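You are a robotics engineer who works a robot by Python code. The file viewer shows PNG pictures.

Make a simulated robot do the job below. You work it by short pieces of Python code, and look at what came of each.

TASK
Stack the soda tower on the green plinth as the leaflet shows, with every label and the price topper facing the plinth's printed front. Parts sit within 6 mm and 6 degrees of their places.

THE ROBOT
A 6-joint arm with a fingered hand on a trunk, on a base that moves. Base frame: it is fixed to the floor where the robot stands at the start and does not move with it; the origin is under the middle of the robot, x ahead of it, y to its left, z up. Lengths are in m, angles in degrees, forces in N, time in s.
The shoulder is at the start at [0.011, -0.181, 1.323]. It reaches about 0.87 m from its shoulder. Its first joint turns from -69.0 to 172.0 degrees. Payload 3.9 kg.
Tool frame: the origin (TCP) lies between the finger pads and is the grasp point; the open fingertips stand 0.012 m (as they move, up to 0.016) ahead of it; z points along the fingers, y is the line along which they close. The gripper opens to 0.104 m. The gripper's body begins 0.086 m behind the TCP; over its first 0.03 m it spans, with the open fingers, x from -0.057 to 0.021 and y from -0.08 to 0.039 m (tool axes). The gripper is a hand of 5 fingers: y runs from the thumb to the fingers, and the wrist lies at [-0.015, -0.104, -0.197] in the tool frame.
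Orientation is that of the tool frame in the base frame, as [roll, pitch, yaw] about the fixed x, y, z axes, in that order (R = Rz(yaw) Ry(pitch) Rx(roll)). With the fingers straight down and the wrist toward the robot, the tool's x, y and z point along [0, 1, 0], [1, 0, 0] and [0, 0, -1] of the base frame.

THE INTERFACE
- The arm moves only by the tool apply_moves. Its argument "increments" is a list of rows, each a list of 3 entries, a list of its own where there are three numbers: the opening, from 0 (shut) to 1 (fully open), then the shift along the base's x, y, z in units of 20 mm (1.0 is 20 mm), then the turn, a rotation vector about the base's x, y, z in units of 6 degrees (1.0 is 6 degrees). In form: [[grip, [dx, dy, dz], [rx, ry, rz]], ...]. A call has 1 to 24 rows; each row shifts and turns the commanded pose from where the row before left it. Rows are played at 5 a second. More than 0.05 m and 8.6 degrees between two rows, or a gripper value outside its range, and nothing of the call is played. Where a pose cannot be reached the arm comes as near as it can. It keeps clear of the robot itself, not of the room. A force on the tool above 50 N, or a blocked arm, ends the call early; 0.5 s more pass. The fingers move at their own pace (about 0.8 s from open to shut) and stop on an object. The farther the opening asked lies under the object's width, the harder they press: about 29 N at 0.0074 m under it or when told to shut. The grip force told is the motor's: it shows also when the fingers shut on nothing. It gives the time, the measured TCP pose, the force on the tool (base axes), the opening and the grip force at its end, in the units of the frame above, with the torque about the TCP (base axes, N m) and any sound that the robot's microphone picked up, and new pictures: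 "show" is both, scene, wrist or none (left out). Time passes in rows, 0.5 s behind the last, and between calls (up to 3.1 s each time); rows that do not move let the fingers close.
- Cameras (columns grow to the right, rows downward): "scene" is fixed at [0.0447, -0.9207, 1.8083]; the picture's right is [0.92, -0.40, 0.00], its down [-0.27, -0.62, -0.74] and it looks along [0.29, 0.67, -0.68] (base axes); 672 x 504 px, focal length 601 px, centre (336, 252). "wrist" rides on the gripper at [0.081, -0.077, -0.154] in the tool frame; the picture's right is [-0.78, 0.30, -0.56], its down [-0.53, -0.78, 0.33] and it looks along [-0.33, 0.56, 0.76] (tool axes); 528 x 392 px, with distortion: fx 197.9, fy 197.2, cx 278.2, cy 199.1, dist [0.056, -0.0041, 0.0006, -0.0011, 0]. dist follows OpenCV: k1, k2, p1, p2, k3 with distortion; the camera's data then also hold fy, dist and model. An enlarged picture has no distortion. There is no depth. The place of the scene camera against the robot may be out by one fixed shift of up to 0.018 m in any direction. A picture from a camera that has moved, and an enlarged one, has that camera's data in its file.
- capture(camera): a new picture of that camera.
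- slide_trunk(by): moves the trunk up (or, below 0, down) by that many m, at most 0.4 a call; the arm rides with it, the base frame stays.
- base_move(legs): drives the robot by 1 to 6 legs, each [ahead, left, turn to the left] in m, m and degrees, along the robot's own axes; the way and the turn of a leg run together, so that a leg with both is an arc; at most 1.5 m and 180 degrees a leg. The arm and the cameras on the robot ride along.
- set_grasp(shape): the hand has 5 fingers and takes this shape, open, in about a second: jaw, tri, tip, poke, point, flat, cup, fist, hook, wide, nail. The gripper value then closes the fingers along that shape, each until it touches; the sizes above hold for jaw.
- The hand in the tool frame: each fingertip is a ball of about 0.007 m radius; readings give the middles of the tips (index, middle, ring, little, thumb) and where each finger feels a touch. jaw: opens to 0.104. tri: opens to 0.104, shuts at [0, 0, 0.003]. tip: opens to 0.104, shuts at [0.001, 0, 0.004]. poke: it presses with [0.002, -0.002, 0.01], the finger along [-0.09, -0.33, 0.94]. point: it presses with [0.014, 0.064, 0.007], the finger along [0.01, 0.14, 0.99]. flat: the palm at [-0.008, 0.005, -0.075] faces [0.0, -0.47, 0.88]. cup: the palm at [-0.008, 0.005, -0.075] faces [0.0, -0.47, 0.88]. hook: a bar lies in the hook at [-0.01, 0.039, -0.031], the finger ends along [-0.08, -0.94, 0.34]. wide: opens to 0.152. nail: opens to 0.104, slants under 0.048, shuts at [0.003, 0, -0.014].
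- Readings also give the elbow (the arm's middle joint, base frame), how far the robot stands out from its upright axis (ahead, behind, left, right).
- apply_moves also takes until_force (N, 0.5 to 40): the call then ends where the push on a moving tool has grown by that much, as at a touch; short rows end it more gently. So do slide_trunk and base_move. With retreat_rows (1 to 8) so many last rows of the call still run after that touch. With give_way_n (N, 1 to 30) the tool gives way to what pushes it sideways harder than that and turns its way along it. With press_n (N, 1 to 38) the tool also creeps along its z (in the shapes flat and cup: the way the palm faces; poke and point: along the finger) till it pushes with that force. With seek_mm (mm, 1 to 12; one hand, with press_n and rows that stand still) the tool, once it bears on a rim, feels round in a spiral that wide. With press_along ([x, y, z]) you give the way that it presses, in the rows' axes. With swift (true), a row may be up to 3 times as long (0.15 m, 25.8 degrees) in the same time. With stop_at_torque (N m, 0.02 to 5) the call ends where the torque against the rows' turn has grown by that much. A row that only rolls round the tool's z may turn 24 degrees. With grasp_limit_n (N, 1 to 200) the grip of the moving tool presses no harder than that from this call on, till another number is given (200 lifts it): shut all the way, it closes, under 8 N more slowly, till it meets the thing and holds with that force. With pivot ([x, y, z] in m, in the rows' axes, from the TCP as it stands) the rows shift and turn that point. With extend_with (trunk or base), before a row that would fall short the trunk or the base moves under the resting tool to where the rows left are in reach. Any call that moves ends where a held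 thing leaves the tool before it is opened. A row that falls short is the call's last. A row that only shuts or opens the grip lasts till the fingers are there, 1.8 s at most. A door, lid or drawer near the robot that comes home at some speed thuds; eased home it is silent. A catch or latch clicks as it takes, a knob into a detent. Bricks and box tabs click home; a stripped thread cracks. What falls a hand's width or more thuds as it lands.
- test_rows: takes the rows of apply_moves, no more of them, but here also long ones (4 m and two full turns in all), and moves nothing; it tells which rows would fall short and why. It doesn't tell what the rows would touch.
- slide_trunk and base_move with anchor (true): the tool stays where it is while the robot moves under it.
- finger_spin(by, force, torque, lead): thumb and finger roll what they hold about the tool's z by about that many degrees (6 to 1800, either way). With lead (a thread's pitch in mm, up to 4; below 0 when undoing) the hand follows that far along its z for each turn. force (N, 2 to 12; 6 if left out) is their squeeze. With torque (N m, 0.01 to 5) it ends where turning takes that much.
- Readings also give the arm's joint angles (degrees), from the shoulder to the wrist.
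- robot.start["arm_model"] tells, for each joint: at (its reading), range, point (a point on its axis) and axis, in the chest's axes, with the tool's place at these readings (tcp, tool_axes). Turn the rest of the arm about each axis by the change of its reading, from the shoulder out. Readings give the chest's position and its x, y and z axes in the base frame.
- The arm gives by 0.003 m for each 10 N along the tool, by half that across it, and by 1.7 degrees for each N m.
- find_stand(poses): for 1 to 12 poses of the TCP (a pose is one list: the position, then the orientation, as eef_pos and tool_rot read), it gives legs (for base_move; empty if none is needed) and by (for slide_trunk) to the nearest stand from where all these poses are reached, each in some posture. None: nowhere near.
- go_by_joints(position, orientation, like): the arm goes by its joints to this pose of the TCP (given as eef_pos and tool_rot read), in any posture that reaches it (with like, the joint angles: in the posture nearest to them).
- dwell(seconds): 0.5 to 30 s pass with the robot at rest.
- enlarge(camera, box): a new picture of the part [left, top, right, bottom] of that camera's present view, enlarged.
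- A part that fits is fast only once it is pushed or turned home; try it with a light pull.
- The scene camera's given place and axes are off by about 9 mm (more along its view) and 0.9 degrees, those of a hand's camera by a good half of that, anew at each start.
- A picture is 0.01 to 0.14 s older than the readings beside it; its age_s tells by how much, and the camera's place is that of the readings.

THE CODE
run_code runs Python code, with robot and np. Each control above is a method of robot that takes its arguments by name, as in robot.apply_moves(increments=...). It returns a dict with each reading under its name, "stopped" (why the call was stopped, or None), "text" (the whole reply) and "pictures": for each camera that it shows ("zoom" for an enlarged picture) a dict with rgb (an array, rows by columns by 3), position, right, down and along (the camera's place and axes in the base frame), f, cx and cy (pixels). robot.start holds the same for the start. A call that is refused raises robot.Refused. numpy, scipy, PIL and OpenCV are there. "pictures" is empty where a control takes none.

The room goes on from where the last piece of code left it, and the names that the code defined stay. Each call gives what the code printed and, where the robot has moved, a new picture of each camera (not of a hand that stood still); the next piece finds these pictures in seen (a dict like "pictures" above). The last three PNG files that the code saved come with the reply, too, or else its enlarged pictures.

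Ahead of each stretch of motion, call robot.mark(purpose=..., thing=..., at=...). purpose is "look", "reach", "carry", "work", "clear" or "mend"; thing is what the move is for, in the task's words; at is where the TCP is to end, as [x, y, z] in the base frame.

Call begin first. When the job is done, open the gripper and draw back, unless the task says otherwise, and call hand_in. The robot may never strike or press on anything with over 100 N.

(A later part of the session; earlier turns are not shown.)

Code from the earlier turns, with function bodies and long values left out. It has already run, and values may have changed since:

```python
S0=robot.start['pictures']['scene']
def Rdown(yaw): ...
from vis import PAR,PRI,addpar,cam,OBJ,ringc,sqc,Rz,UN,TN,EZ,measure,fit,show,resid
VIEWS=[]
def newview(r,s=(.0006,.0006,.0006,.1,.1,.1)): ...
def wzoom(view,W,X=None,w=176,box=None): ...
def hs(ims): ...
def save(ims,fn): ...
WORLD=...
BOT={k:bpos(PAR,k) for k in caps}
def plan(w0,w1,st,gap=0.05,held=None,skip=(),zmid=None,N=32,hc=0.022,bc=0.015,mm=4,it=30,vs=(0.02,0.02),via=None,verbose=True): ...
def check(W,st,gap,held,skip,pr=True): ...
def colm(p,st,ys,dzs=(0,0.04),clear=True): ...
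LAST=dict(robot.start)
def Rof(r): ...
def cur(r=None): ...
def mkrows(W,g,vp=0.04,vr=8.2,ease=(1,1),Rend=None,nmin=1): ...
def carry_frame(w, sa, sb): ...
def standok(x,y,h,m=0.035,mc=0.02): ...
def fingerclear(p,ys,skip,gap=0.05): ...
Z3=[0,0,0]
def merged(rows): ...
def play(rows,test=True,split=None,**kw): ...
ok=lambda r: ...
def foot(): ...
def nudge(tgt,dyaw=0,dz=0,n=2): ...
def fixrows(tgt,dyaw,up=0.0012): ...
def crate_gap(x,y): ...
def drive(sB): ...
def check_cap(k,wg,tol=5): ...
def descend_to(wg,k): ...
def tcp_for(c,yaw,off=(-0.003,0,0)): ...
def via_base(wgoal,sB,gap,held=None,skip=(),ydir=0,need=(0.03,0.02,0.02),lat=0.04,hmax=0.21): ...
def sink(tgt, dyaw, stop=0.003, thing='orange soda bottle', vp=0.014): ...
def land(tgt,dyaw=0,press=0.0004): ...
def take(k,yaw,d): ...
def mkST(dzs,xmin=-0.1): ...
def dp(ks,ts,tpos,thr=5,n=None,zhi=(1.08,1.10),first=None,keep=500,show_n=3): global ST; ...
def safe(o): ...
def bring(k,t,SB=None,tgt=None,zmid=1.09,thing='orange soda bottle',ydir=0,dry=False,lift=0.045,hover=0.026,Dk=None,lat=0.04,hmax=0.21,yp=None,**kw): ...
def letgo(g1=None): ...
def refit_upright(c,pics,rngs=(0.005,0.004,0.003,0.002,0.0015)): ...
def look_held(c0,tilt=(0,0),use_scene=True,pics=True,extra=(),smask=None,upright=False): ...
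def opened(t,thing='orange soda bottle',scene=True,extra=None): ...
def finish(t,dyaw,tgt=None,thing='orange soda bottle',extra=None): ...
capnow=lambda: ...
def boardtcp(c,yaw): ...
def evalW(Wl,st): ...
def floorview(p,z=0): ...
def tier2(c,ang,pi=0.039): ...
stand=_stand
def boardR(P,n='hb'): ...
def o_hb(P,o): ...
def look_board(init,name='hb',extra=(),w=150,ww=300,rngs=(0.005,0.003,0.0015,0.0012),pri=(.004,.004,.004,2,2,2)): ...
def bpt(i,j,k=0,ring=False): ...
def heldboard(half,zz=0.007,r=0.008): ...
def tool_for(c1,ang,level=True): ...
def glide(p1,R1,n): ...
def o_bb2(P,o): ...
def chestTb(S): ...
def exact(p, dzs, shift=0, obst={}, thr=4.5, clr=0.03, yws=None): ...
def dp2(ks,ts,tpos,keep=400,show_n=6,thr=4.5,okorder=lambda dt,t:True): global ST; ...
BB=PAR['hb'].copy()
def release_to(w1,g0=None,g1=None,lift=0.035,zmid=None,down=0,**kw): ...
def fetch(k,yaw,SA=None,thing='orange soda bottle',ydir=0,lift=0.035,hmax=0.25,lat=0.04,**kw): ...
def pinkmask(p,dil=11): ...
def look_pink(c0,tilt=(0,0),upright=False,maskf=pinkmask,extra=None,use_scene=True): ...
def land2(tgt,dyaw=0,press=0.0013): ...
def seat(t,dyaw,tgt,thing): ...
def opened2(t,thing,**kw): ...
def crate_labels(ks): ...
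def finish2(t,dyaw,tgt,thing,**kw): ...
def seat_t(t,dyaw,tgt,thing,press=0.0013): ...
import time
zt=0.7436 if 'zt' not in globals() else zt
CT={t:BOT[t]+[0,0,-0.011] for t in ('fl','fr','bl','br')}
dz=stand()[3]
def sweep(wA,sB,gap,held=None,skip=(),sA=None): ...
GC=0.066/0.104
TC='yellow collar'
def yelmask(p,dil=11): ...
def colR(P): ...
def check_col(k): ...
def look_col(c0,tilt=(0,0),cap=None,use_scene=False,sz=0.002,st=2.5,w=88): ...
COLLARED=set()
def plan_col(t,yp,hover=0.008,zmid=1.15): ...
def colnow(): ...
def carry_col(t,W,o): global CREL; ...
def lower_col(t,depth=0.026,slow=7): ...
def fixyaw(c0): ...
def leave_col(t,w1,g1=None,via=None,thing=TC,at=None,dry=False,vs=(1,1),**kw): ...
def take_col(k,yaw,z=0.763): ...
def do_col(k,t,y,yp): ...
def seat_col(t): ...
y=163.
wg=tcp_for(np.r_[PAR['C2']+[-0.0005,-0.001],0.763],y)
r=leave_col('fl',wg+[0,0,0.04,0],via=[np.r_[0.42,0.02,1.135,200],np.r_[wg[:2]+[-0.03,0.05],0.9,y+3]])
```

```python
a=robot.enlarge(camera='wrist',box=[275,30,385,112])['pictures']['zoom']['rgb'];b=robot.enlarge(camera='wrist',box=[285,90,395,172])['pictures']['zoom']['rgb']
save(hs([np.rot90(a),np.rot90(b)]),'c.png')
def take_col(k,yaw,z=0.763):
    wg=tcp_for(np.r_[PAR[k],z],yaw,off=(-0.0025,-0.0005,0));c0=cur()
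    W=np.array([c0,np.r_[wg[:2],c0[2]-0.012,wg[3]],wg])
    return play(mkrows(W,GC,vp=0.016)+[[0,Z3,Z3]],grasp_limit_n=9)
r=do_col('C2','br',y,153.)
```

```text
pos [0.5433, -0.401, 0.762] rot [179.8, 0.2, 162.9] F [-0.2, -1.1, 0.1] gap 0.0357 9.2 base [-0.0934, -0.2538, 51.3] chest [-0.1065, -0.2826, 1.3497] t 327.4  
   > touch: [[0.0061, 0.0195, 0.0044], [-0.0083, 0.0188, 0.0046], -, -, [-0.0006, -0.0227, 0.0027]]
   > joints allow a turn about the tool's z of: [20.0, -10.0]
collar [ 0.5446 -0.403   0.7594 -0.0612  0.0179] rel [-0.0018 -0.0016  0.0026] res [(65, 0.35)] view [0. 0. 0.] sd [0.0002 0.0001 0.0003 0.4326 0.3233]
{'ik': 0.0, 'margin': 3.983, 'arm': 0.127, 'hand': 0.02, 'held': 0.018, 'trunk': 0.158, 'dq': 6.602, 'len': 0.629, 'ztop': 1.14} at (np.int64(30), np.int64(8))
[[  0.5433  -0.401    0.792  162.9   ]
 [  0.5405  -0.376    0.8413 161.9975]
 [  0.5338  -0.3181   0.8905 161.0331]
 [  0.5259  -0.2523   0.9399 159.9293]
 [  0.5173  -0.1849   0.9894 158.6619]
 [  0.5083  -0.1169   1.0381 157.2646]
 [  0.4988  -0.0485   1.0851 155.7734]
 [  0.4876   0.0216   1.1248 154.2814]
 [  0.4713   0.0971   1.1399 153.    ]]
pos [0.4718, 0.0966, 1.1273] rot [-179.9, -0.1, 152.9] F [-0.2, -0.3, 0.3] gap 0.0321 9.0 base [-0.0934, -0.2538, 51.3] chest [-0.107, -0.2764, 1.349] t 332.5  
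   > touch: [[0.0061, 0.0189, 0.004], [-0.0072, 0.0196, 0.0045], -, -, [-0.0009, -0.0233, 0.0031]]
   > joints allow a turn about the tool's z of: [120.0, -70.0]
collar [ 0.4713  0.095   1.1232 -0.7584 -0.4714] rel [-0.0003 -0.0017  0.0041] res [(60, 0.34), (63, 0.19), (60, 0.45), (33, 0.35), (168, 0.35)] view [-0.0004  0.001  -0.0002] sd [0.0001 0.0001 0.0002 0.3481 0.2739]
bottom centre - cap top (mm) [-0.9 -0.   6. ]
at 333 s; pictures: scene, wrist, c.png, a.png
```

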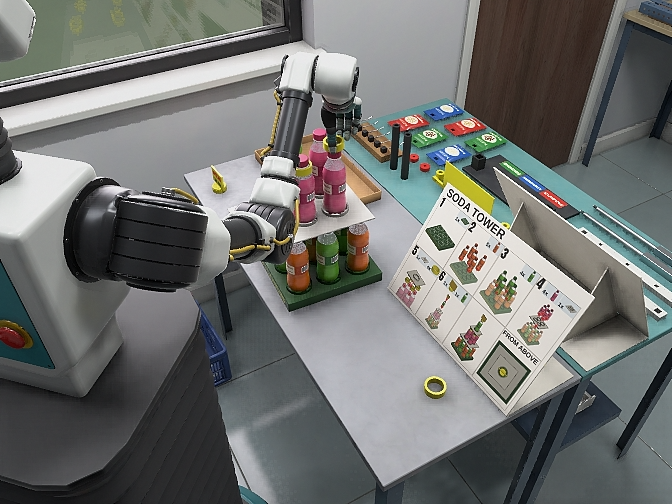

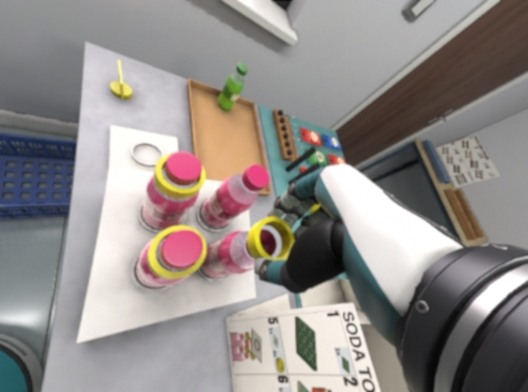

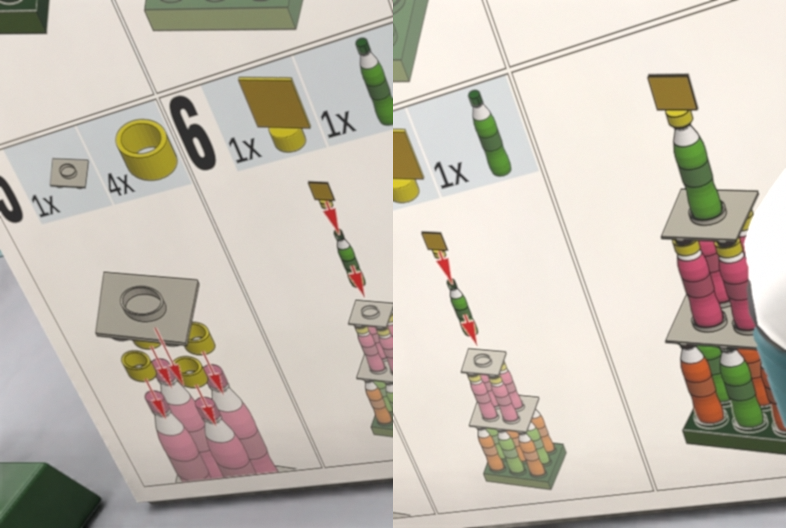

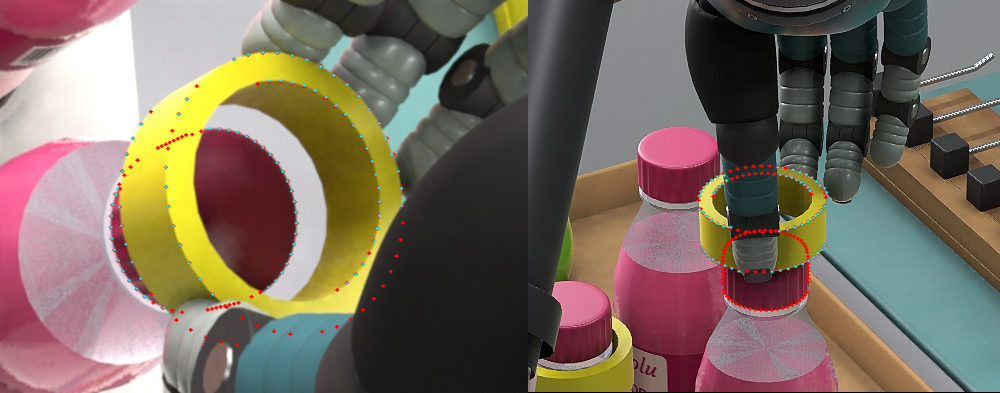

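```python
Wp=robot.capture(camera='wrist')['pictures']['wrist'];newview(LAST,(.001,.001,.001,.15,.15,.15))
TOPW=[wzoom(VIEWS[-1],Wp,np.array([0.293,0.552,0.78]),88)];SBW=[wzoom(VIEWS[-1],Wp,np.array([0.3622,0.3762,0.755]),110)];REFW=[wzoom(VIEWS[-1],Wp,BB[:3],300)]
save(hs([TOPW[0]['rgb'],SBW[0]['rgb']]),'c.png')
r=seat_col('br')
```

```text
pos [0.4711, 0.0968, 1.0877] rot [-180.0, 0.0, 152.9] F [0.7, 0.7, 2.1] gap 0.0343 8.7 base [-0.0934, -0.2538, 51.3] chest [-0.1072, -0.2766, 1.349] t 335.4  
   > touch: [[0.0047, 0.0192, 0.005], [-0.0083, 0.0186, 0.0043], -, -, [0.0013, -0.0223, 0.0035]]
   > joints allow a turn about the tool's z of: [110.0, -70.0]
collar bottom below the cap top (mm) 33.6
collar [ 0.4723  0.0954  1.0851 -1.3095  0.2262] rel [-0.0018 -0.0007  0.0026] res [(35, 0.32), (47, 0.33), (60, 0.42), (25, 0.66), (182, 0.68)] view [-0.0002  0.0006 -0.0006] sd [0.0001 0.0001 0.0002 0.3896 0.2828]
bottom centre - cap top (mm) [  0.    0.2 -32.1]
at 335 s; pictures: scene, wrist, c.png, a.png
```

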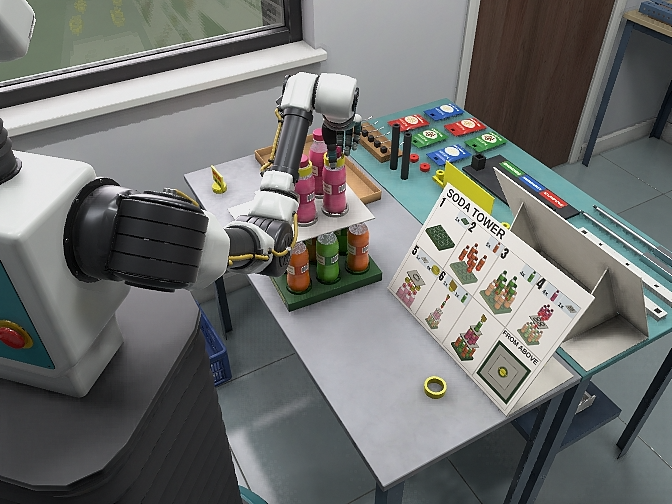

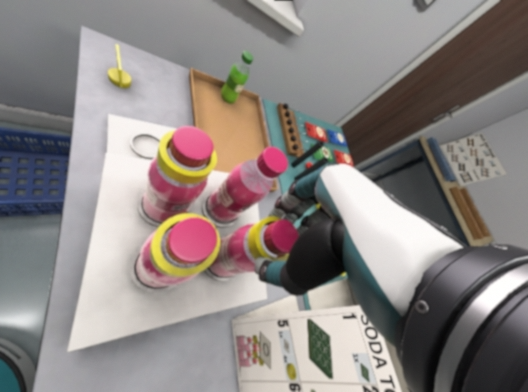

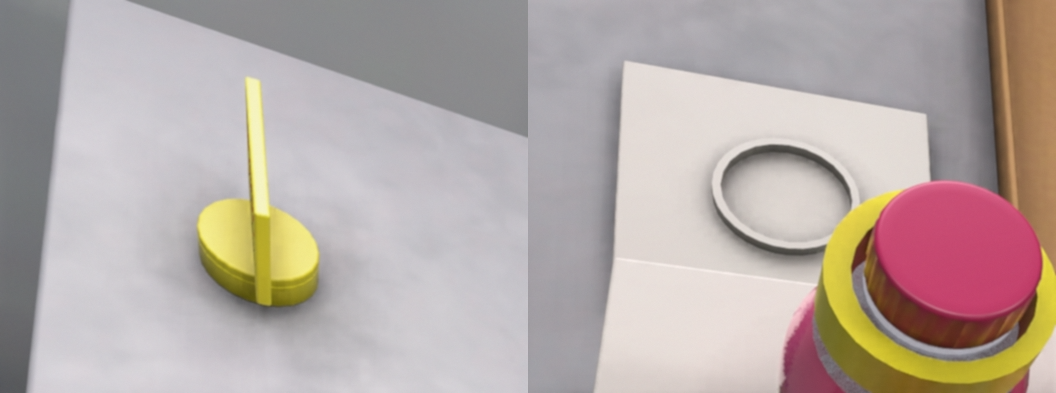

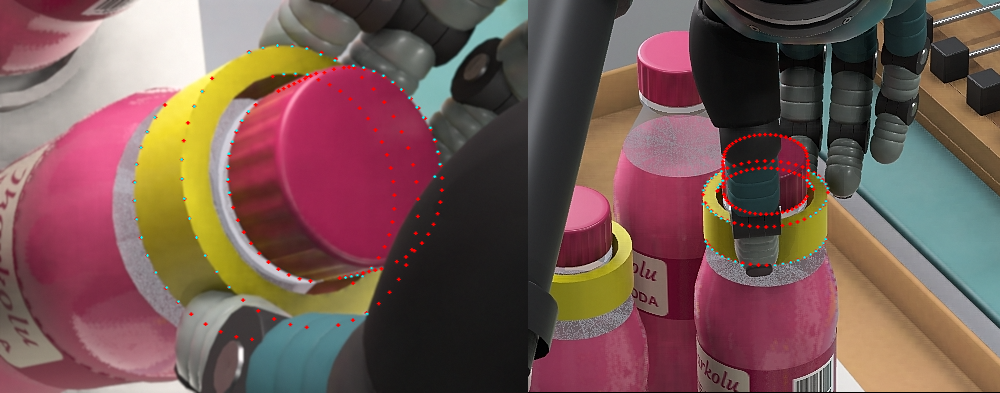

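```python
G54=0.055/0.104
y=170.;wg=tcp_for(np.r_[PAR['C1']+[-0.0005,-0.0007],0.763],y)
print(fingerclear(wg[:3],[y],('table',),gap=0.066))
r=leave_col('br',wg+[0,0,0.04,0],via=[np.r_[0.48,0.0,1.125,157],np.r_[wg[:2]+[-0.02,0.04],0.9,y-3]])
if ok(r): d=check_col('C1')
```

```text
[0.0365]
{'ik': 0.0, 'margin': 10.728, 'arm': 0.136, 'hand': 0.019, 'held': 1.0, 'trunk': 0.159, 'dq': 5.276, 'len': 0.56, 'ztop': 1.137} at (np.int64(72), np.int64(8))
[[  0.4711   0.0968   1.1353 152.9   ]
 [  0.4796   0.0665   1.1365 153.9951]
 [  0.4907   0.0029   1.1122 155.7588]
 [  0.4958  -0.0623   1.0666 158.11  ]
 [  0.4999  -0.1265   1.0157 160.554 ]
 [  0.5044  -0.1888   0.9633 162.9679]
 [  0.5094  -0.2481   0.9102 165.3378]
 [  0.5143  -0.2995   0.8567 167.6763]
 [  0.5164  -0.3214   0.803  170.    ]]
pos [0.4721, 0.0968, 1.0869] rot [-179.9, -0.1, 152.9] F [0.5, 1.0, 0.9] gap 0.0531 0.1 base [-0.0934, -0.2538, 51.3] chest [-0.1071, -0.2764, 1.349] t 337.1  
   > mean force: [0.21, -0.01, 0.78]
   > joints allow a turn about the tool's z of: [110.0, -70.0]
pos [0.5168, -0.3216, 0.8033] rot [179.8, 0.3, 170.1] F [-0.7, -0.5, 0.2] gap 0.0652 0.0 base [-0.0934, -0.2538, 51.3] chest [-0.1072, -0.2806, 1.3489] t 342.0  
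   > joints allow a turn about the tool's z of: [210.0, -50.0]
collar off (mm) [-0.3  0.1] 79 0.20224278562260545
at 342 s; pictures: scene, wrist, b.png
```

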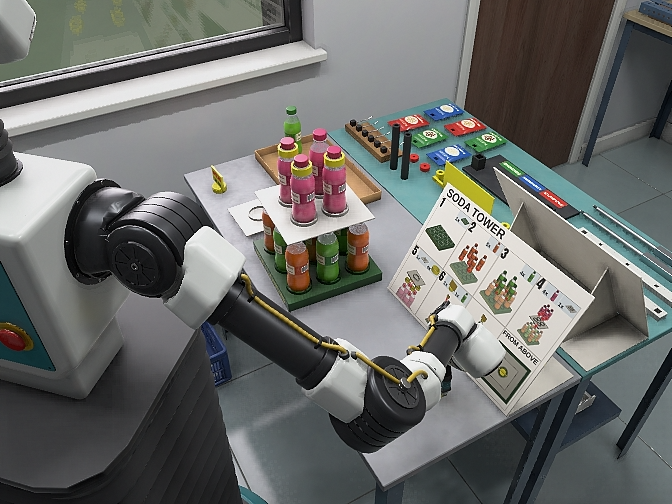

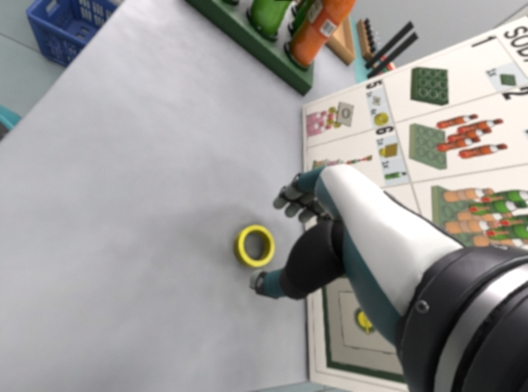

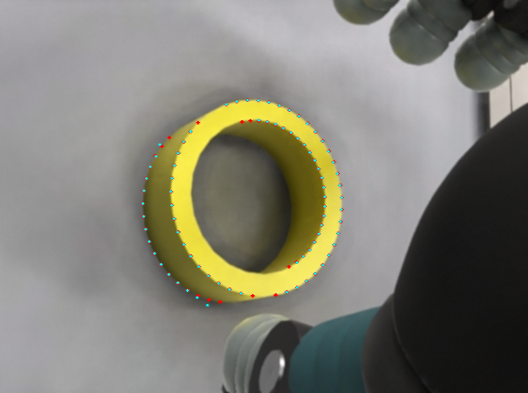

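```python
r=do_col('C1','bl',y,153.)
```

```text
pos [0.517, -0.3203, 0.7606] rot [-180.0, -0.2, 170.1] F [0.4, 0.8, 1.9] gap 0.0361 8.6 base [-0.0934, -0.2538, 51.3] chest [-0.1075, -0.2803, 1.3489] t 344.7  
   > touch: [[0.0065, 0.0211, 0.0065], [-0.0071, 0.0206, 0.0064], -, -, [0.0014, -0.0219, 0.0031]]
   > joints allow a turn about the tool's z of: [190.0, -30.0]
collar [ 0.5193 -0.3218  0.7597 -0.2009  0.0885] rel [-0.0025 -0.0011  0.0009] res [(65, 0.32)] view [0. 0. 0.] sd [0.0002 0.0002 0.0003 0.4359 0.3455]
{'ik': 0.0, 'margin': 13.57, 'arm': 0.129, 'hand': 0.021, 'held': 0.017, 'trunk': 0.166, 'dq': 5.29, 'len': 0.644, 'ztop': 1.14} at (np.int64(96), np.int64(5))
[[  0.517   -0.3203   0.7906 170.1   ]
 [  0.5157  -0.2962   0.8486 167.9364]
 [  0.5129  -0.2402   0.9061 165.7522]
 [  0.5099  -0.1765   0.9628 163.5327]
 [  0.5074  -0.111    1.0182 161.2746]
 [  0.505   -0.0447   1.071  158.9972]
 [  0.5009   0.0233   1.1165 156.7689]
 [  0.4888   0.0971   1.1394 154.7711]
 [  0.469    0.1765   1.1383 153.    ]]
pos [0.4705, 0.1768, 1.1268] rot [-179.9, 0.0, 153.1] F [0.0, -0.7, -0.1] gap 0.0337 6.2 base [-0.0934, -0.2538, 51.3] chest [-0.1064, -0.2767, 1.3497] t 349.9  
   > touch: [[0.0046, 0.0188, 0.0038], [-0.0079, 0.0186, 0.0036], -, -, [0.0006, -0.0226, 0.0029]]
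   > joints allow a turn about the tool's z of: [80.0, -40.0]
collar [ 0.4707  0.1757  1.124  -1.0628 -0.9614] rel [-0.0007 -0.0009  0.0028] res [(62, 0.33), (61, 0.21), (35, 0.31), (125, 0.38)] view [0.0003 0.     0.0004] sd [0.0001 0.0001 0.0001 0.3463 0.2894]
bottom centre - cap top (mm) [0.3 1.  6.7]
at 350 s; pictures: scene, wrist, a.png
```

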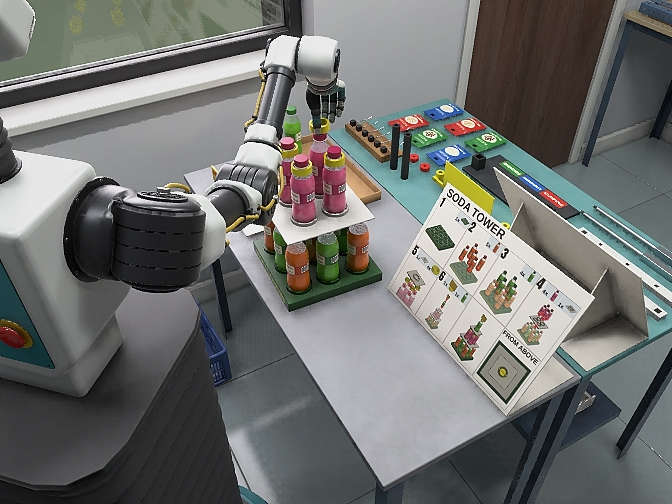

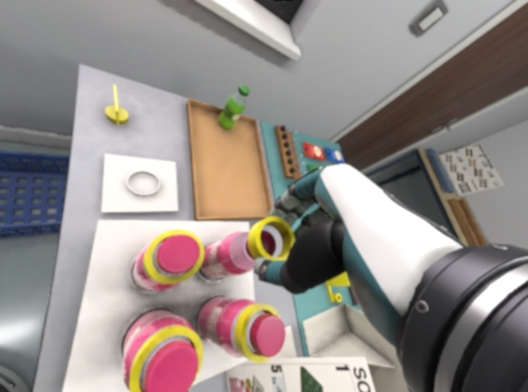

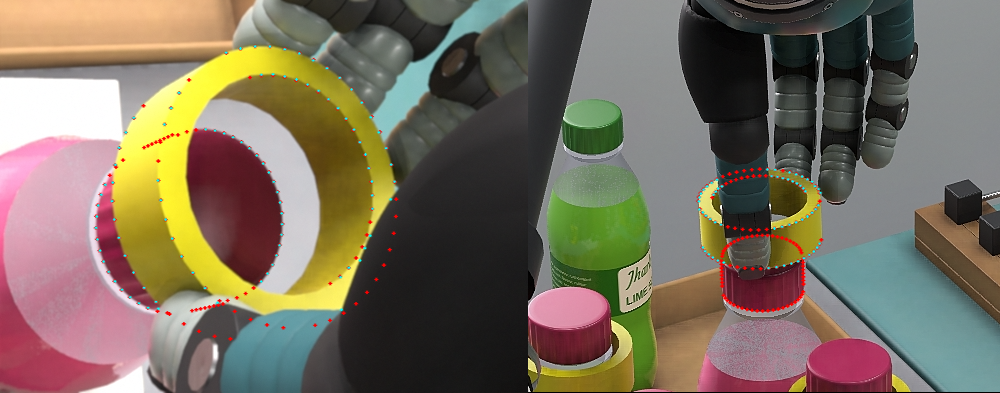

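```python
Wp=robot.capture(camera='wrist')['pictures']['wrist']
TOPW.append(wzoom(VIEWS[-1],Wp,np.array([0.293,0.552,0.78]),88));SBW.append(wzoom(VIEWS[-1],Wp,np.array([0.3622,0.3762,0.755]),110));REFW.append(wzoom(VIEWS[-1],Wp,BB[:3],300))
save(hs([TOPW[1]['rgb'],show(SBW[1],['sb'],s=1)]),'c.png')
r=seat_col('bl')
```

```text
pos [0.4693, 0.1748, 1.0886] rot [-179.9, 0.0, 153.1] F [-0.3, -0.5, 0.6] gap 0.0345 7.8 base [-0.0934, -0.2538, 51.3] chest [-0.1065, -0.2767, 1.3497] t 353.0 STOP stopped in row 12: the force on the tool changed by as much as was asked; the commanded pose now lies on the row's line, as far along as the tool got
   > touch: [[0.0057, 0.0197, 0.0046], [-0.0075, 0.0202, 0.0043], -, -, [-0.0004, -0.0223, 0.0034]]
   > joints allow a turn about the tool's z of: [80.0, -40.0]
   > stopped in row 12: the force on the tool changed by as much as was asked; the commanded pose now lies on the row's line, as far along as the tool got
collar bottom below the cap top (mm) 31.5
collar [ 0.4705  0.1747  1.0852 -1.2827 -1.0632] rel [-0.0011  0.0004  0.0034] res [(36, 0.39), (50, 0.36), (32, 0.7), (114, 0.44)] view [ 0.0007  0.0005 -0.0001] sd [0.0001 0.0001 0.0002 0.3694 0.2912]
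bottom centre - cap top (mm) [  0.1  -0.  -32.1]
at 353 s; pictures: scene, wrist, c.png, a.png
```

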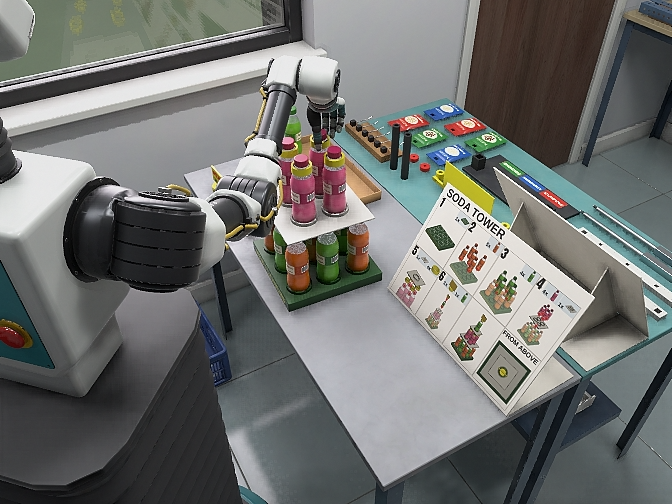

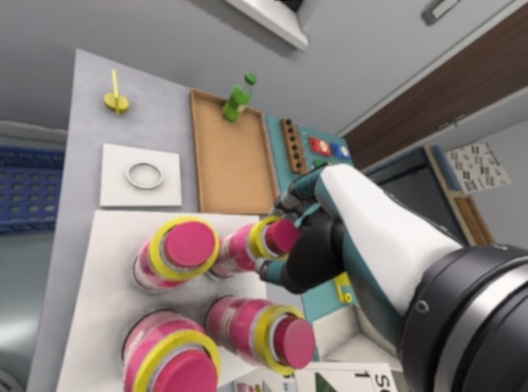

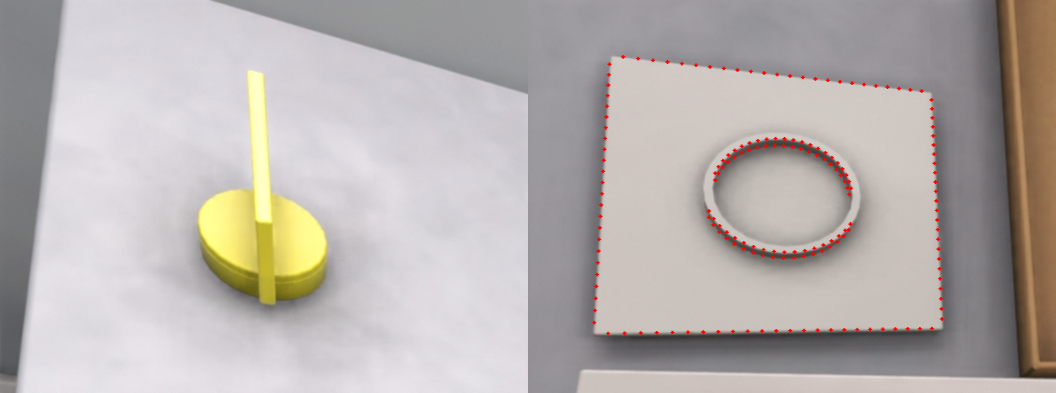

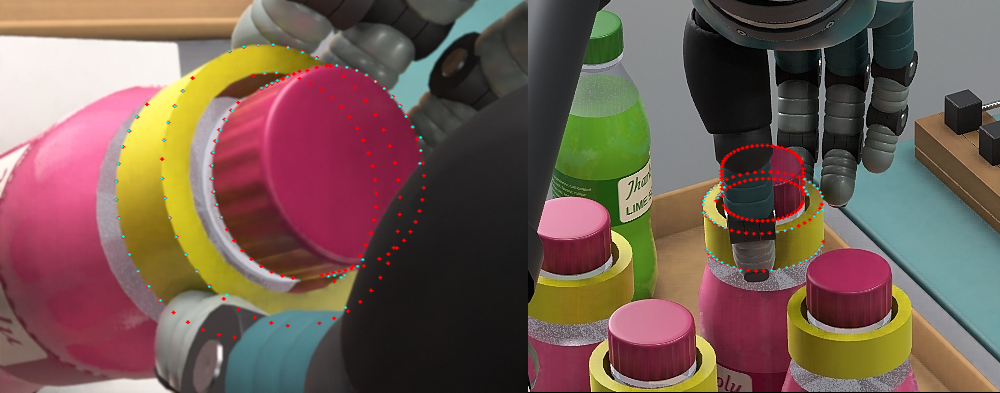

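```python
SBP=np.r_[PAR['sb'][:2],zt+0.012+0.0175];SBT=np.r_[np.mean([BOT[t][:2] for t in CT],0),1.1012+0.004+0.0175];print(SBP,SBT)
t0=time.time();res=[];ys=np.arange(60,300,10.)
for x in (-0.1,-0.05,0.0):
  for yy in (-0.08,-0.03,0.02,0.07):
    for h in (45,55,65,75):
        if not standok(x,yy,h): continue
        st=(x,yy,h,dz);a=colm(SBP,st,ys,(0,0.1,0.38));b=colm(SBT,st,ys-4,(0,0.035));m=np.minimum(a,b)
        res.append((m.max(),st,ys[m.argmax()],a.max(),ys[a.argmax()],b.max(),ys[b.argmax()]-4))
res.sort(key=lambda e:-e[0])
for e in res[:12]: print(e[1][:3],np.round([e[0],*e[2:]],1))
print(time.time()-t0)
```

```text
[0.3622 0.3762 0.7731] [0.4326 0.1325 1.1227]
(-0.1, -0.08, 65) [ -1.4 130.    0.4 120.   15.2 216. ]
(-0.1, -0.03, 55) [ -1.5 130.   -1.5 130.   16.9 206. ]
(0.0, -0.03, 55) [ -5.4 220.   -5.4 220.   12.8 216. ]
(-0.05, -0.08, 65) [ -5.6 130.   -0.7 120.   14.5 226. ]
(-0.1, 0.02, 55) [ -7.2 110.   -4.7  80.   14.7 216. ]
(-0.05, -0.08, 55) [ -7.4 140.   -7.4 140.   12.  186. ]
(-0.05, 0.02, 55) [ -7.5 220.   -6.9 210.   12.2 226. ]
(0.0, 0.02, 45) [ -7.8 210.   -7.8 210.   11.2 196. ]
(-0.05, -0.03, 55) [ -8. 140.  -8. 140.  15. 216.]
(-0.1, 0.02, 45) [ -8.7 140.   -8.7 140.   15.6 176. ]
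(-0.05, 0.07, 45) [-10.3 210.  -10.3 210.   13.8 216. ]
(-0.1, 0.07, 45) [-10.3 200.  -10.3 200.   16.3 196. ]
9.917475700378418
at 353 s; pictures: none, as the robot has not moved
```

```python
res=[];ys=np.arange(60,300,10.)
for x in (-0.1,-0.05,0.0,0.04):
  for yy in (-0.08,-0.03,0.02,0.07):
    for h in (45,55,65,75,85):
        if not standok(x,yy,h): continue
        st=(x,yy,h,dz);a=colm(SBP,st,ys,(0,0.06))
        if a.max()<2: continue
        b=colm(SBT,st,ys-4,(0,0.035));m=np.minimum(a,b);m9=np.minimum(a[:-9],b[9:])
        res.append((max(m.max(),m9.max()),st,m.max(),ys[m.argmax()],m9.max(),ys[m9.argmax()],a.max(),ys[a.argmax()],b.max(),ys[b.argmax()]-4))
res.sort(key=lambda e:-e[0])
for e in res[:20]: print(e[1][:3],np.round(e[2:],1))
```

```text
(0.0, 0.07, 55) [  3.7 260.  -12.6 190.    3.7 260.    9.1 256. ]
(-0.05, 0.07, 55) [ -1.8 240.  -13.  160.    3.1 240.   10.5 246. ]
(-0.1, -0.03, 65) [-12.3 100.   -7.2 140.    5.3 120.   13.2 236. ]
(-0.1, 0.07, 65) [-20.   60.  -10.3 200.    4.  120.   -2.5 276. ]
(-0.1, -0.03, 75) [-20.   70.  -10.3 200.   12.5 110.    0.2 276. ]
(-0.05, -0.03, 75) [-20.   80.  -10.3 200.    6.5  70.   -2.9 286. ]
(-0.05, -0.08, 75) [-19.7 100.  -12.  200.    7.1 110.   10.7 266. ]
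(-0.1, -0.08, 75) [-20.   90.  -12.6 190.    8.2 110.   10.9 256. ]
(-0.1, 0.02, 65) [-20.   90.  -13.2 190.    4.4  70.    9.9 256. ]
(-0.1, -0.08, 85) [-20.   60.  -20.   60.   12.5 110.  -20.   56. ]
(-0.1, -0.03, 85) [-20.  60. -20.  60.  19. 100. -20.  56.]
(-0.1, 0.02, 75) [-20.   60.  -20.   60.   12.2 110.  -20.   56. ]
(-0.1, 0.02, 85) [-20.   60.  -20.   60.   18.8  70.  -20.   56. ]
(-0.1, 0.07, 75) [-20.   60.  -20.   60.   12.6  60.  -20.   56. ]
(-0.1, 0.07, 85) [-20.   60.  -20.   60.   15.2  70.  -20.   56. ]
(-0.05, -0.08, 85) [-20.   60.  -20.   60.   14.5 100.  -20.   56. ]
(-0.05, -0.03, 85) [-20.   60.  -20.   60.   14.1  70.  -20.   56. ]
(-0.05, 0.02, 75) [-20.   60.  -20.   60.    5.1  60.  -20.   56. ]
(-0.05, 0.02, 85) [-20.   60.  -20.   60.   13.7  60.  -20.   56. ]
(-0.05, 0.07, 85) [-20.   60.  -20.   60.   10.5  60.  -20.   56. ]
at 353 s; pictures: none, as the robot has not moved
```

```python
ys=np.arange(70,170,10.);print(ys)
for st in [(-0.1,-0.08,78),(-0.1,-0.05,78),(-0.08,-0.05,82),(-0.06,-0.08,85),(-0.1,-0.1,85),(-0.1,-0.12,80)]:
    print('A',st,colm(SBP,st+(dz,),ys,(0,0.06)).round(0))
ys=np.arange(110,250,10.);print(ys)
for st in [(-0.1,-0.05,52),(-0.1,-0.1,52),(-0.1,-0.1,58),(-0.1,-0.15,55),(-0.1,-0.2,55),(-0.1,-0.2,62),(-0.1,-0.25,55),(-0.1,-0.25,62)]:
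    print('B',st,colm(SBT,st+(dz,),ys,(0,0.035)).round(0))
```

```text
[ 70.  80.  90. 100. 110. 120. 130. 140. 150. 160.]
A (-0.1, -0.08, 78) [-20. -20.   2.   7.  10.   5.  -1.  -7. -11. -13.]
A (-0.1, -0.05, 78) [ -3.   6.  10.  13.  12.   5.  -1.  -7. -11. -13.]
A (-0.08, -0.05, 82) [  7.  11.  14.  15.  12.   5.  -1.  -7. -11. -13.]
A (-0.06, -0.08, 85) [  2.   8.  12.  14.  12.   5.  -1.  -7. -11. -13.]
A (-0.1, -0.1, 85) [-20. -20.   4.   8.  11.   5.  -1.  -7. -11. -13.]
A (-0.1, -0.12, 80) [-20. -20. -20. -20.   1.   5.  -1.  -7. -11. -13.]
[110. 120. 130. 140. 150. 160. 170. 180. 190. 200. 210. 220. 230. 240.]
B (-0.1, -0.05, 52) [ -2.  -2.  -0.   3.   7.  11.  14.  14.  12.   9.   3.  -2.  -9. -15.]
B (-0.1, -0.1, 52) [  3.   3.   3.   3.   4.   5.   6.   7.   5.   3.  -1.  -6. -11. -16.]
B (-0.1, -0.1, 58) [ -1.  -1.   1.   4.   8.  12.  16.  17.  15.  12.   7.   1.  -6. -12.]
B (-0.1, -0.15, 55) [  7.   6.   6.   6.   6.   7.   7.   7.   6.   3.  -0.  -4.  -9. -13.]
B (-0.1, -0.2, 55) [ 8. 10. 12. 11. 10. 10.  9.  8.  7.  5.  2. -2. -5. -8.]
B (-0.1, -0.2, 62) [  7.   7.   8.   8.   9.  10.  11.  11.  10.   7.   4.  -0.  -5. -10.]
B (-0.1, -0.25, 55) [  6.   8.  10.  12.  15.  15.  14.  13.  11.   9.   7.   5.   4. -20.]
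B (-0.1, -0.25, 62) [13. 13. 13. 13. 13. 13. 13. 12. 11.  8.  6.  2. -1. -3.]
at 353 s; pictures: none, as the robot has not moved
```

```python
c=cam(S0)
def floorpt(u,v,z=0):
    d=c['along']+(u-c['cx'])/c['f']*c['right']+(v-c['cy'])/c['f']*c['down'];return c['position']+d*(z-c['position'][2])/d[2]
print('wall foot',floorpt(0,377).round(2),floorpt(45,364).round(2))
SA=(-0.08,-0.05,82);SBs=(-0.1,-0.24,61)
G84=0.084/0.104
c0=cur();up=np.r_[c0[:2],1.14,c0[3]];wv=np.r_[0.475,0.10,1.16,130.]
check(np.array([up,wv]),stand(),0.07,None,())
wB=sweep(wv,SA,0.084)
ysb=104.;wg=tcp_for(SBP,ysb,off=(-0.002,0,0))
W=plan(wB,wg+[0,0,0.035,0],SA+(dz,),0.084,via=[np.r_[wg[:2]+[-0.03,0.03],0.95,ysb+10]],vs=(0,1));print(W[::4])
# the carry
g=np.linspace(-0.0605,0.0605,6);HELD_SB=np.array([np.r_[Rdown(ysb).T@(Rz(6.26)@[a,b,0])+[-0.002,0,0.0175+0.006],0.009] for a in g for b in g])
wp=tcp_for(SBT+[0,0,0.03],ysb-4.1,off=(-0.002,0,0));print('place margin',colm(SBT,SBs+(dz,),[ysb-4.1],(0,0.035)))
wA=carry_frame(wp,SA+(dz,),SBs+(dz,));print(wA);sweep(wA,SBs,0.064,HELD_SB,sA=SA+(dz,))
W2=plan(wg+[0,0,0.04,0],wA,SA+(dz,),0.064,HELD_SB,(),via=[(wg+wA)/2],vs=(1,0),bc=0.02);print(W2[::4])
```

```text
wall foot [-0.57  0.78  0.  ] [-0.42  0.78  0.  ]
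{'ik': 0.0, 'margin': 12.756, 'arm': 0.142, 'hand': 0.032, 'held': 1.0, 'trunk': 0.16, 'dq': 22.969, 'len': 0.078, 'ztop': 1.16} at (np.int64(3), np.int64(5))
sweep arm/hand/held [0.128 0.045 1.   ] base ok True ik [0.] margin 12.8 ends [  0.228   0.544   1.16  160.7  ]
{'ik': 0.0, 'margin': 12.129, 'arm': 0.063, 'hand': 0.053, 'held': 1.0, 'trunk': 0.066, 'dq': 3.43, 'len': 0.415, 'ztop': 1.16} at (np.int64(32), np.int64(5))
[[  0.2281   0.5444   1.16   160.7   ]
 [  0.2468   0.5212   1.116  153.6125]
 [  0.2654   0.498    1.072  146.525 ]
 [  0.2841   0.4747   1.028  139.4375]
 [  0.3027   0.4516   0.984  132.35  ]
 [  0.3212   0.4285   0.9401 125.2625]
 [  0.3391   0.4062   0.8961 118.175 ]
 [  0.3549   0.3866   0.8521 111.0875]
 [  0.3617   0.3781   0.8081 104.    ]]
place margin [11.1664]
[  0.2827   0.4904   1.1527 120.9   ]
sweep arm/hand/held [0.146 0.037 0.019] base ok True ik [0.] margin 11.9 ends [ 0.432  0.135  1.153 99.9  ]
{'ik': 0.0, 'margin': 11.853, 'arm': 0.064, 'hand': 0.058, 'held': 0.039, 'trunk': 0.069, 'dq': 2.714, 'len': 0.368, 'ztop': 1.153} at (np.int64(96), np.int64(3))
[[  0.3617   0.3781   0.8131 104.    ]
 [  0.3577   0.3838   0.8555 106.1125]
 [  0.3484   0.3971   0.898  108.225 ]
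 [  0.3378   0.4122   0.9404 110.3375]
 [  0.3268   0.4277   0.9829 112.45  ]
 [  0.3158   0.4434   1.0253 114.5625]
 [  0.3048   0.459    1.0678 116.675 ]
 [  0.2938   0.4747   1.1102 118.7875]
 [  0.2827   0.4904   1.1527 120.9   ]]
at 353 s; pictures: none, as the robot has not moved
```

```python
def planept(u,v,yv):
    d=c['along']+(u-c['cx'])/c['f']*c['right']+(v-c['cy'])/c['f']*c['down'];return c['position']+d*(yv-c['position'][1])/d[1]
for yv in (0.68,0.72,0.78): print(yv,planept(0,123,yv).round(2),planept(326,52,yv).round(2),planept(303,42,yv).round(2))
WORLD['wall']=('b',np.array([0.3,0.98,1.0]),np.eye(3),np.array([2,0.2,1.5]))
TB='small board'
c0=cur();robot.mark(purpose='clear',thing=TC,at=up[:3].tolist())
r=play(letgo(G54));COLLARED.add('bl')
if ok(r):
    robot.mark(purpose='reach',thing=TB,at=wg[:3].tolist())
    Wv=np.array([c0+[0,0,0.026,0],np.r_[c0[:2],1.135,c0[3]],np.r_[c0[:2]+[0.001,-0.012],1.15,c0[3]-4],wv])
    r=play([[G54,[0,0,0.4],Z3],[G54,[0,0,0.9],Z3]]+mkrows(Wv,lambda s:G54+(G84-G54)*np.clip((s-0.3)/0.7,0,1),vp=0.03,ease=(0,1)))
if ok(r): r=drive(SA)
if ok(r):
    W=plan(cur(),wg+[0,0,0.035,0],stand(),0.084,via=[np.r_[wg[:2]+[-0.03,0.03],0.95,ysb+10]],vs=(0,1));r=play(mkrows(W,G84,vp=0.045))
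def o_hs(P,o):
    R=boardR(P);h,s=P['sbdim'];ri,ro,rh=P['ring'];c=P['hb'][:3]
    return sqc(c,s,s,R,-1,pol=0)+sqc(c-R[:,2]*0.0008,s,s,R,1,pol=1)+ringc(c+R@[0,0,rh],ri,ro,rh,R)
OBJ['hs']=o_hs
if ok(r): look_board([*PAR['sb'][:2],zt+0.012,0,0,PAR['sb'][2]],name='hs',w=112,ww=220,rngs=(0.004,0.002,0.0012),pri=(.004,.004,.0003,.05,.05,2))
```

```text
0.68 [-0.21  0.68  1.02] [0.69 0.68 1.05] [0.62 0.68 1.09]
0.72 [-0.22  0.72  1.  ] [0.71 0.72 1.03] [0.64 0.72 1.07]
0.78 [-0.23  0.78  0.97] [0.73 0.78 1.  ] [0.66 0.78 1.04]
pos [0.4686, 0.1762, 1.0883] rot [-179.9, 0.0, 153.1] F [-1.0, -0.3, -0.3] gap 0.0535 0.0 base [-0.0934, -0.2538, 51.3] chest [-0.1064, -0.2767, 1.3497] t 354.8  
   > mean force: [-0.09, 0.06, 0.32]
   > joints allow a turn about the tool's z of: [80.0, -40.0]
pos [0.4761, 0.1011, 1.1587] rot [180.0, 0.1, 129.5] F [-0.9, 0.8, -0.6] gap 0.0852 0.1 base [-0.0934, -0.2538, 51.3] chest [-0.1066, -0.277, 1.3497] t 356.7  
   > joints allow a turn about the tool's z of: [90.0, -90.0]
pos [0.2287, 0.5439, 1.1599] rot [-180.0, -0.1, 160.2] F [0.0, -0.1, -0.2] gap 0.0852 0.0 base [-0.0766, -0.0518, 81.7] chest [-0.0792, -0.0796, 1.3493] t 359.4  
gaps 0.151 0.184
{'ik': 0.0, 'margin': 11.277, 'arm': 0.063, 'hand': 0.053, 'held': 1.0, 'trunk': 0.062, 'dq': 3.434, 'len': 0.414, 'ztop': 1.16} at (np.int64(32), np.int64(5))
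pos [0.3624, 0.377, 0.8052] rot [-179.9, 0.2, 104.0] F [0.4, 0.3, 0.2] gap 0.0853 0.1 base [-0.0766, -0.0519, 81.7] chest [-0.0783, -0.079, 1.3503] t 362.7  
   > joints allow a turn about the tool's z of: [50.0, -140.0]
board [ 0.3622  0.3761  0.7556 -0.0093 -0.0013  6.1343] rel [-0.0006 -0.0003  0.0496] res [(108, 0.24), (95, 0.17)] [ 0.0004  0.0003 -0.0001]
at 363 s; pictures: scene, wrist, a.png
```

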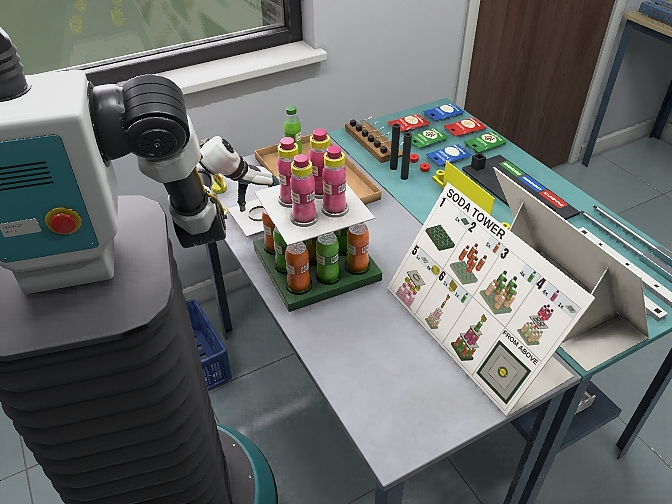

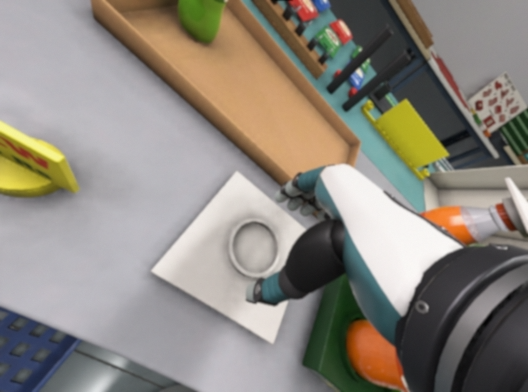

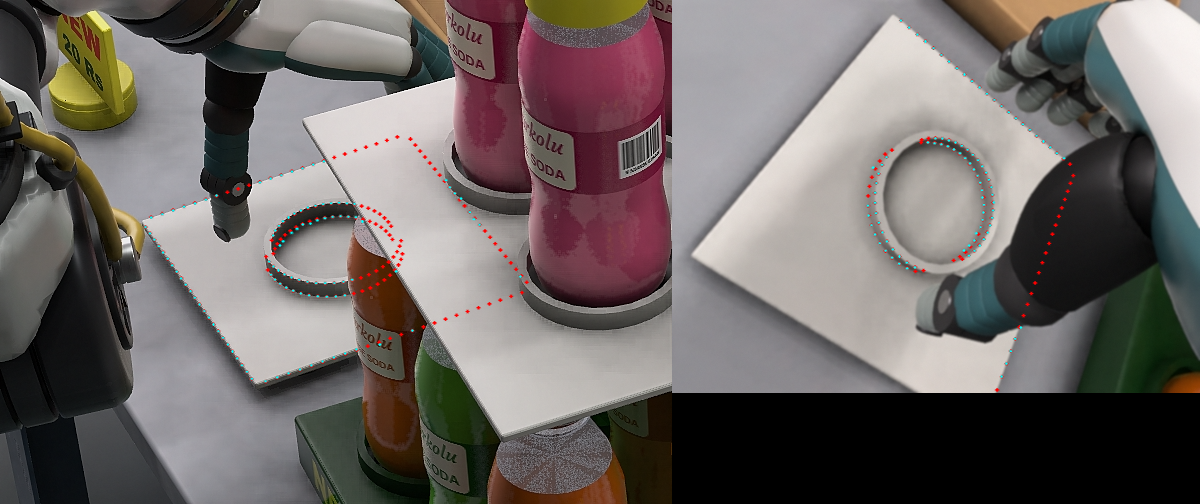

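```python
Wp=robot.capture(camera='wrist')['pictures']['wrist'];TOPW.append(wzoom(VIEWS[-1],Wp,None,box=[0,95,176,226]));save(TOPW[-1]['rgb'],'c.png')
G74=0.075/0.104
wg=tcp_for(np.r_[PAR['hb'][:2],0.7731],ysb,off=(-0.0015,-0.0005,0));c0=cur()
rows=mkrows(np.array([c0,np.r_[wg[:2],0.793,ysb],wg+[0,0,0.004,0]]),G74,vp=0.005,ease=(0,0))+[[G74,[0,0,-0.075],Z3]]*5
r=play(rows,until_force=2.0)
look_board(PAR['hb'],name='hs',w=112,ww=220,rngs=(0.003,0.002,0.0012),pri=(.004,.004,.0003,.05,.05,2))
```

```text
pos [0.3616, 0.3787, 0.7739] rot [179.9, -0.1, 103.8] F [-0.2, 0.6, 1.3] gap 0.0759 0.1 base [-0.0766, -0.0519, 81.7] chest [-0.0783, -0.079, 1.3503] t 365.6 STOP stopped in row 11: the force on the tool changed by as much as was asked; the commanded pose now lies on the row's line, as far along as the tool got
   > touch: [-, [-0.0074, 0.0458, 0.0118], -, -, -]
   > joints allow a turn about the tool's z of: [40.0, -120.0]
   > stopped in row 11: the force on the tool changed by as much as was asked; the commanded pose now lies on the row's line, as far along as the tool got
board [ 0.3622  0.3761  0.7556 -0.0202  0.0013  6.14  ] rel [-0.0027 -0.0001  0.0183] res [(107, 0.23), (80, 0.29)] [0.0007 0.0003 0.0006]
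at 366 s; pictures: scene, wrist, c.png, a.png
```

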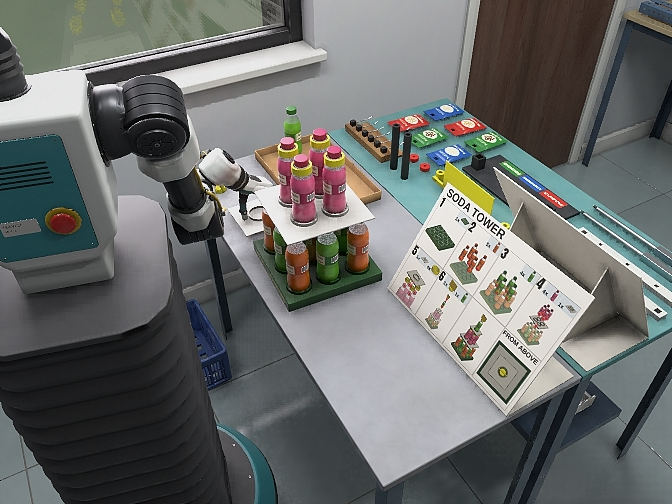

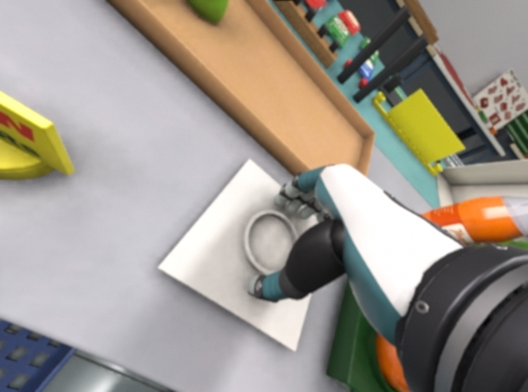

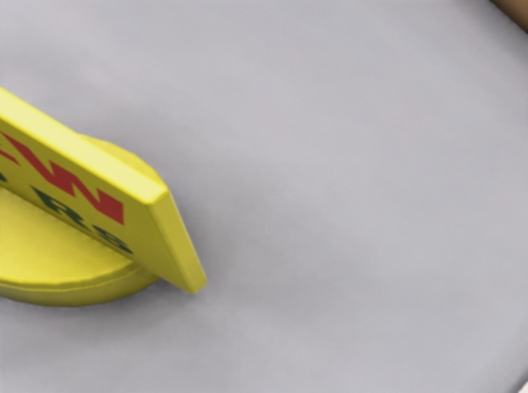

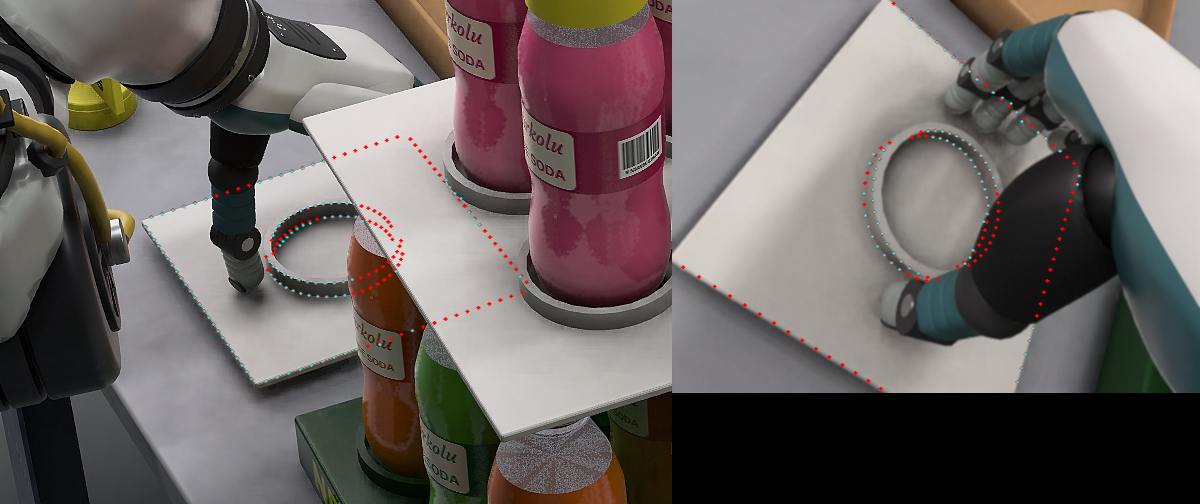

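```python
rv=(Rof(LAST)[:,0]*-1.0/6).tolist()
r=play([[G74,Z3,rv],[G74,Z3,Z3],[G74,Z3,Z3],[0,Z3,Z3],[0,Z3,Z3]],test=False,press_n=2.5,grasp_limit_n=12)
print(LAST['text'].split('fingertips:')[1].split('\n')[0])
look_board(PAR['hb'],name='hs',w=112,ww=220,rngs=(0.003,0.002,0.0012),pri=(.004,.004,.001,.5,.5,2))
```

```text
pos [0.3621, 0.3786, 0.7741] rot [179.1, 0.1, 104.0] F [-0.1, -0.9, 3.6] gap 0.0551 12.7 base [-0.0766, -0.0519, 81.7] chest [-0.0794, -0.081, 1.3492] t 367.8  
   > mean force: [-0.18, -0.1, 2.81]
   > touch: [[0.005, 0.0276, 0.0052], [-0.0097, 0.0308, 0.0057], -, -, [0.0022, -0.0341, 0.0057]]
   > joints allow a turn about the tool's z of: [40.0, -130.0]
 [[0.0063, 0.032, 0.0039], [-0.011, 0.0351, 0.0036], [-0.0288, 0.0283, -0.0004], [-0.042, 0.043, -0.0122], [0.0001, -0.0381, 0.0032]]
board [ 0.3625  0.3757  0.756  -0.1371 -0.0586  5.9113] rel [-0.0029 -0.0006  0.0181] res [(102, 0.21), (82, 0.24)] [-0.0001  0.0004  0.    ]
at 368 s; pictures: scene, wrist, a.png
```

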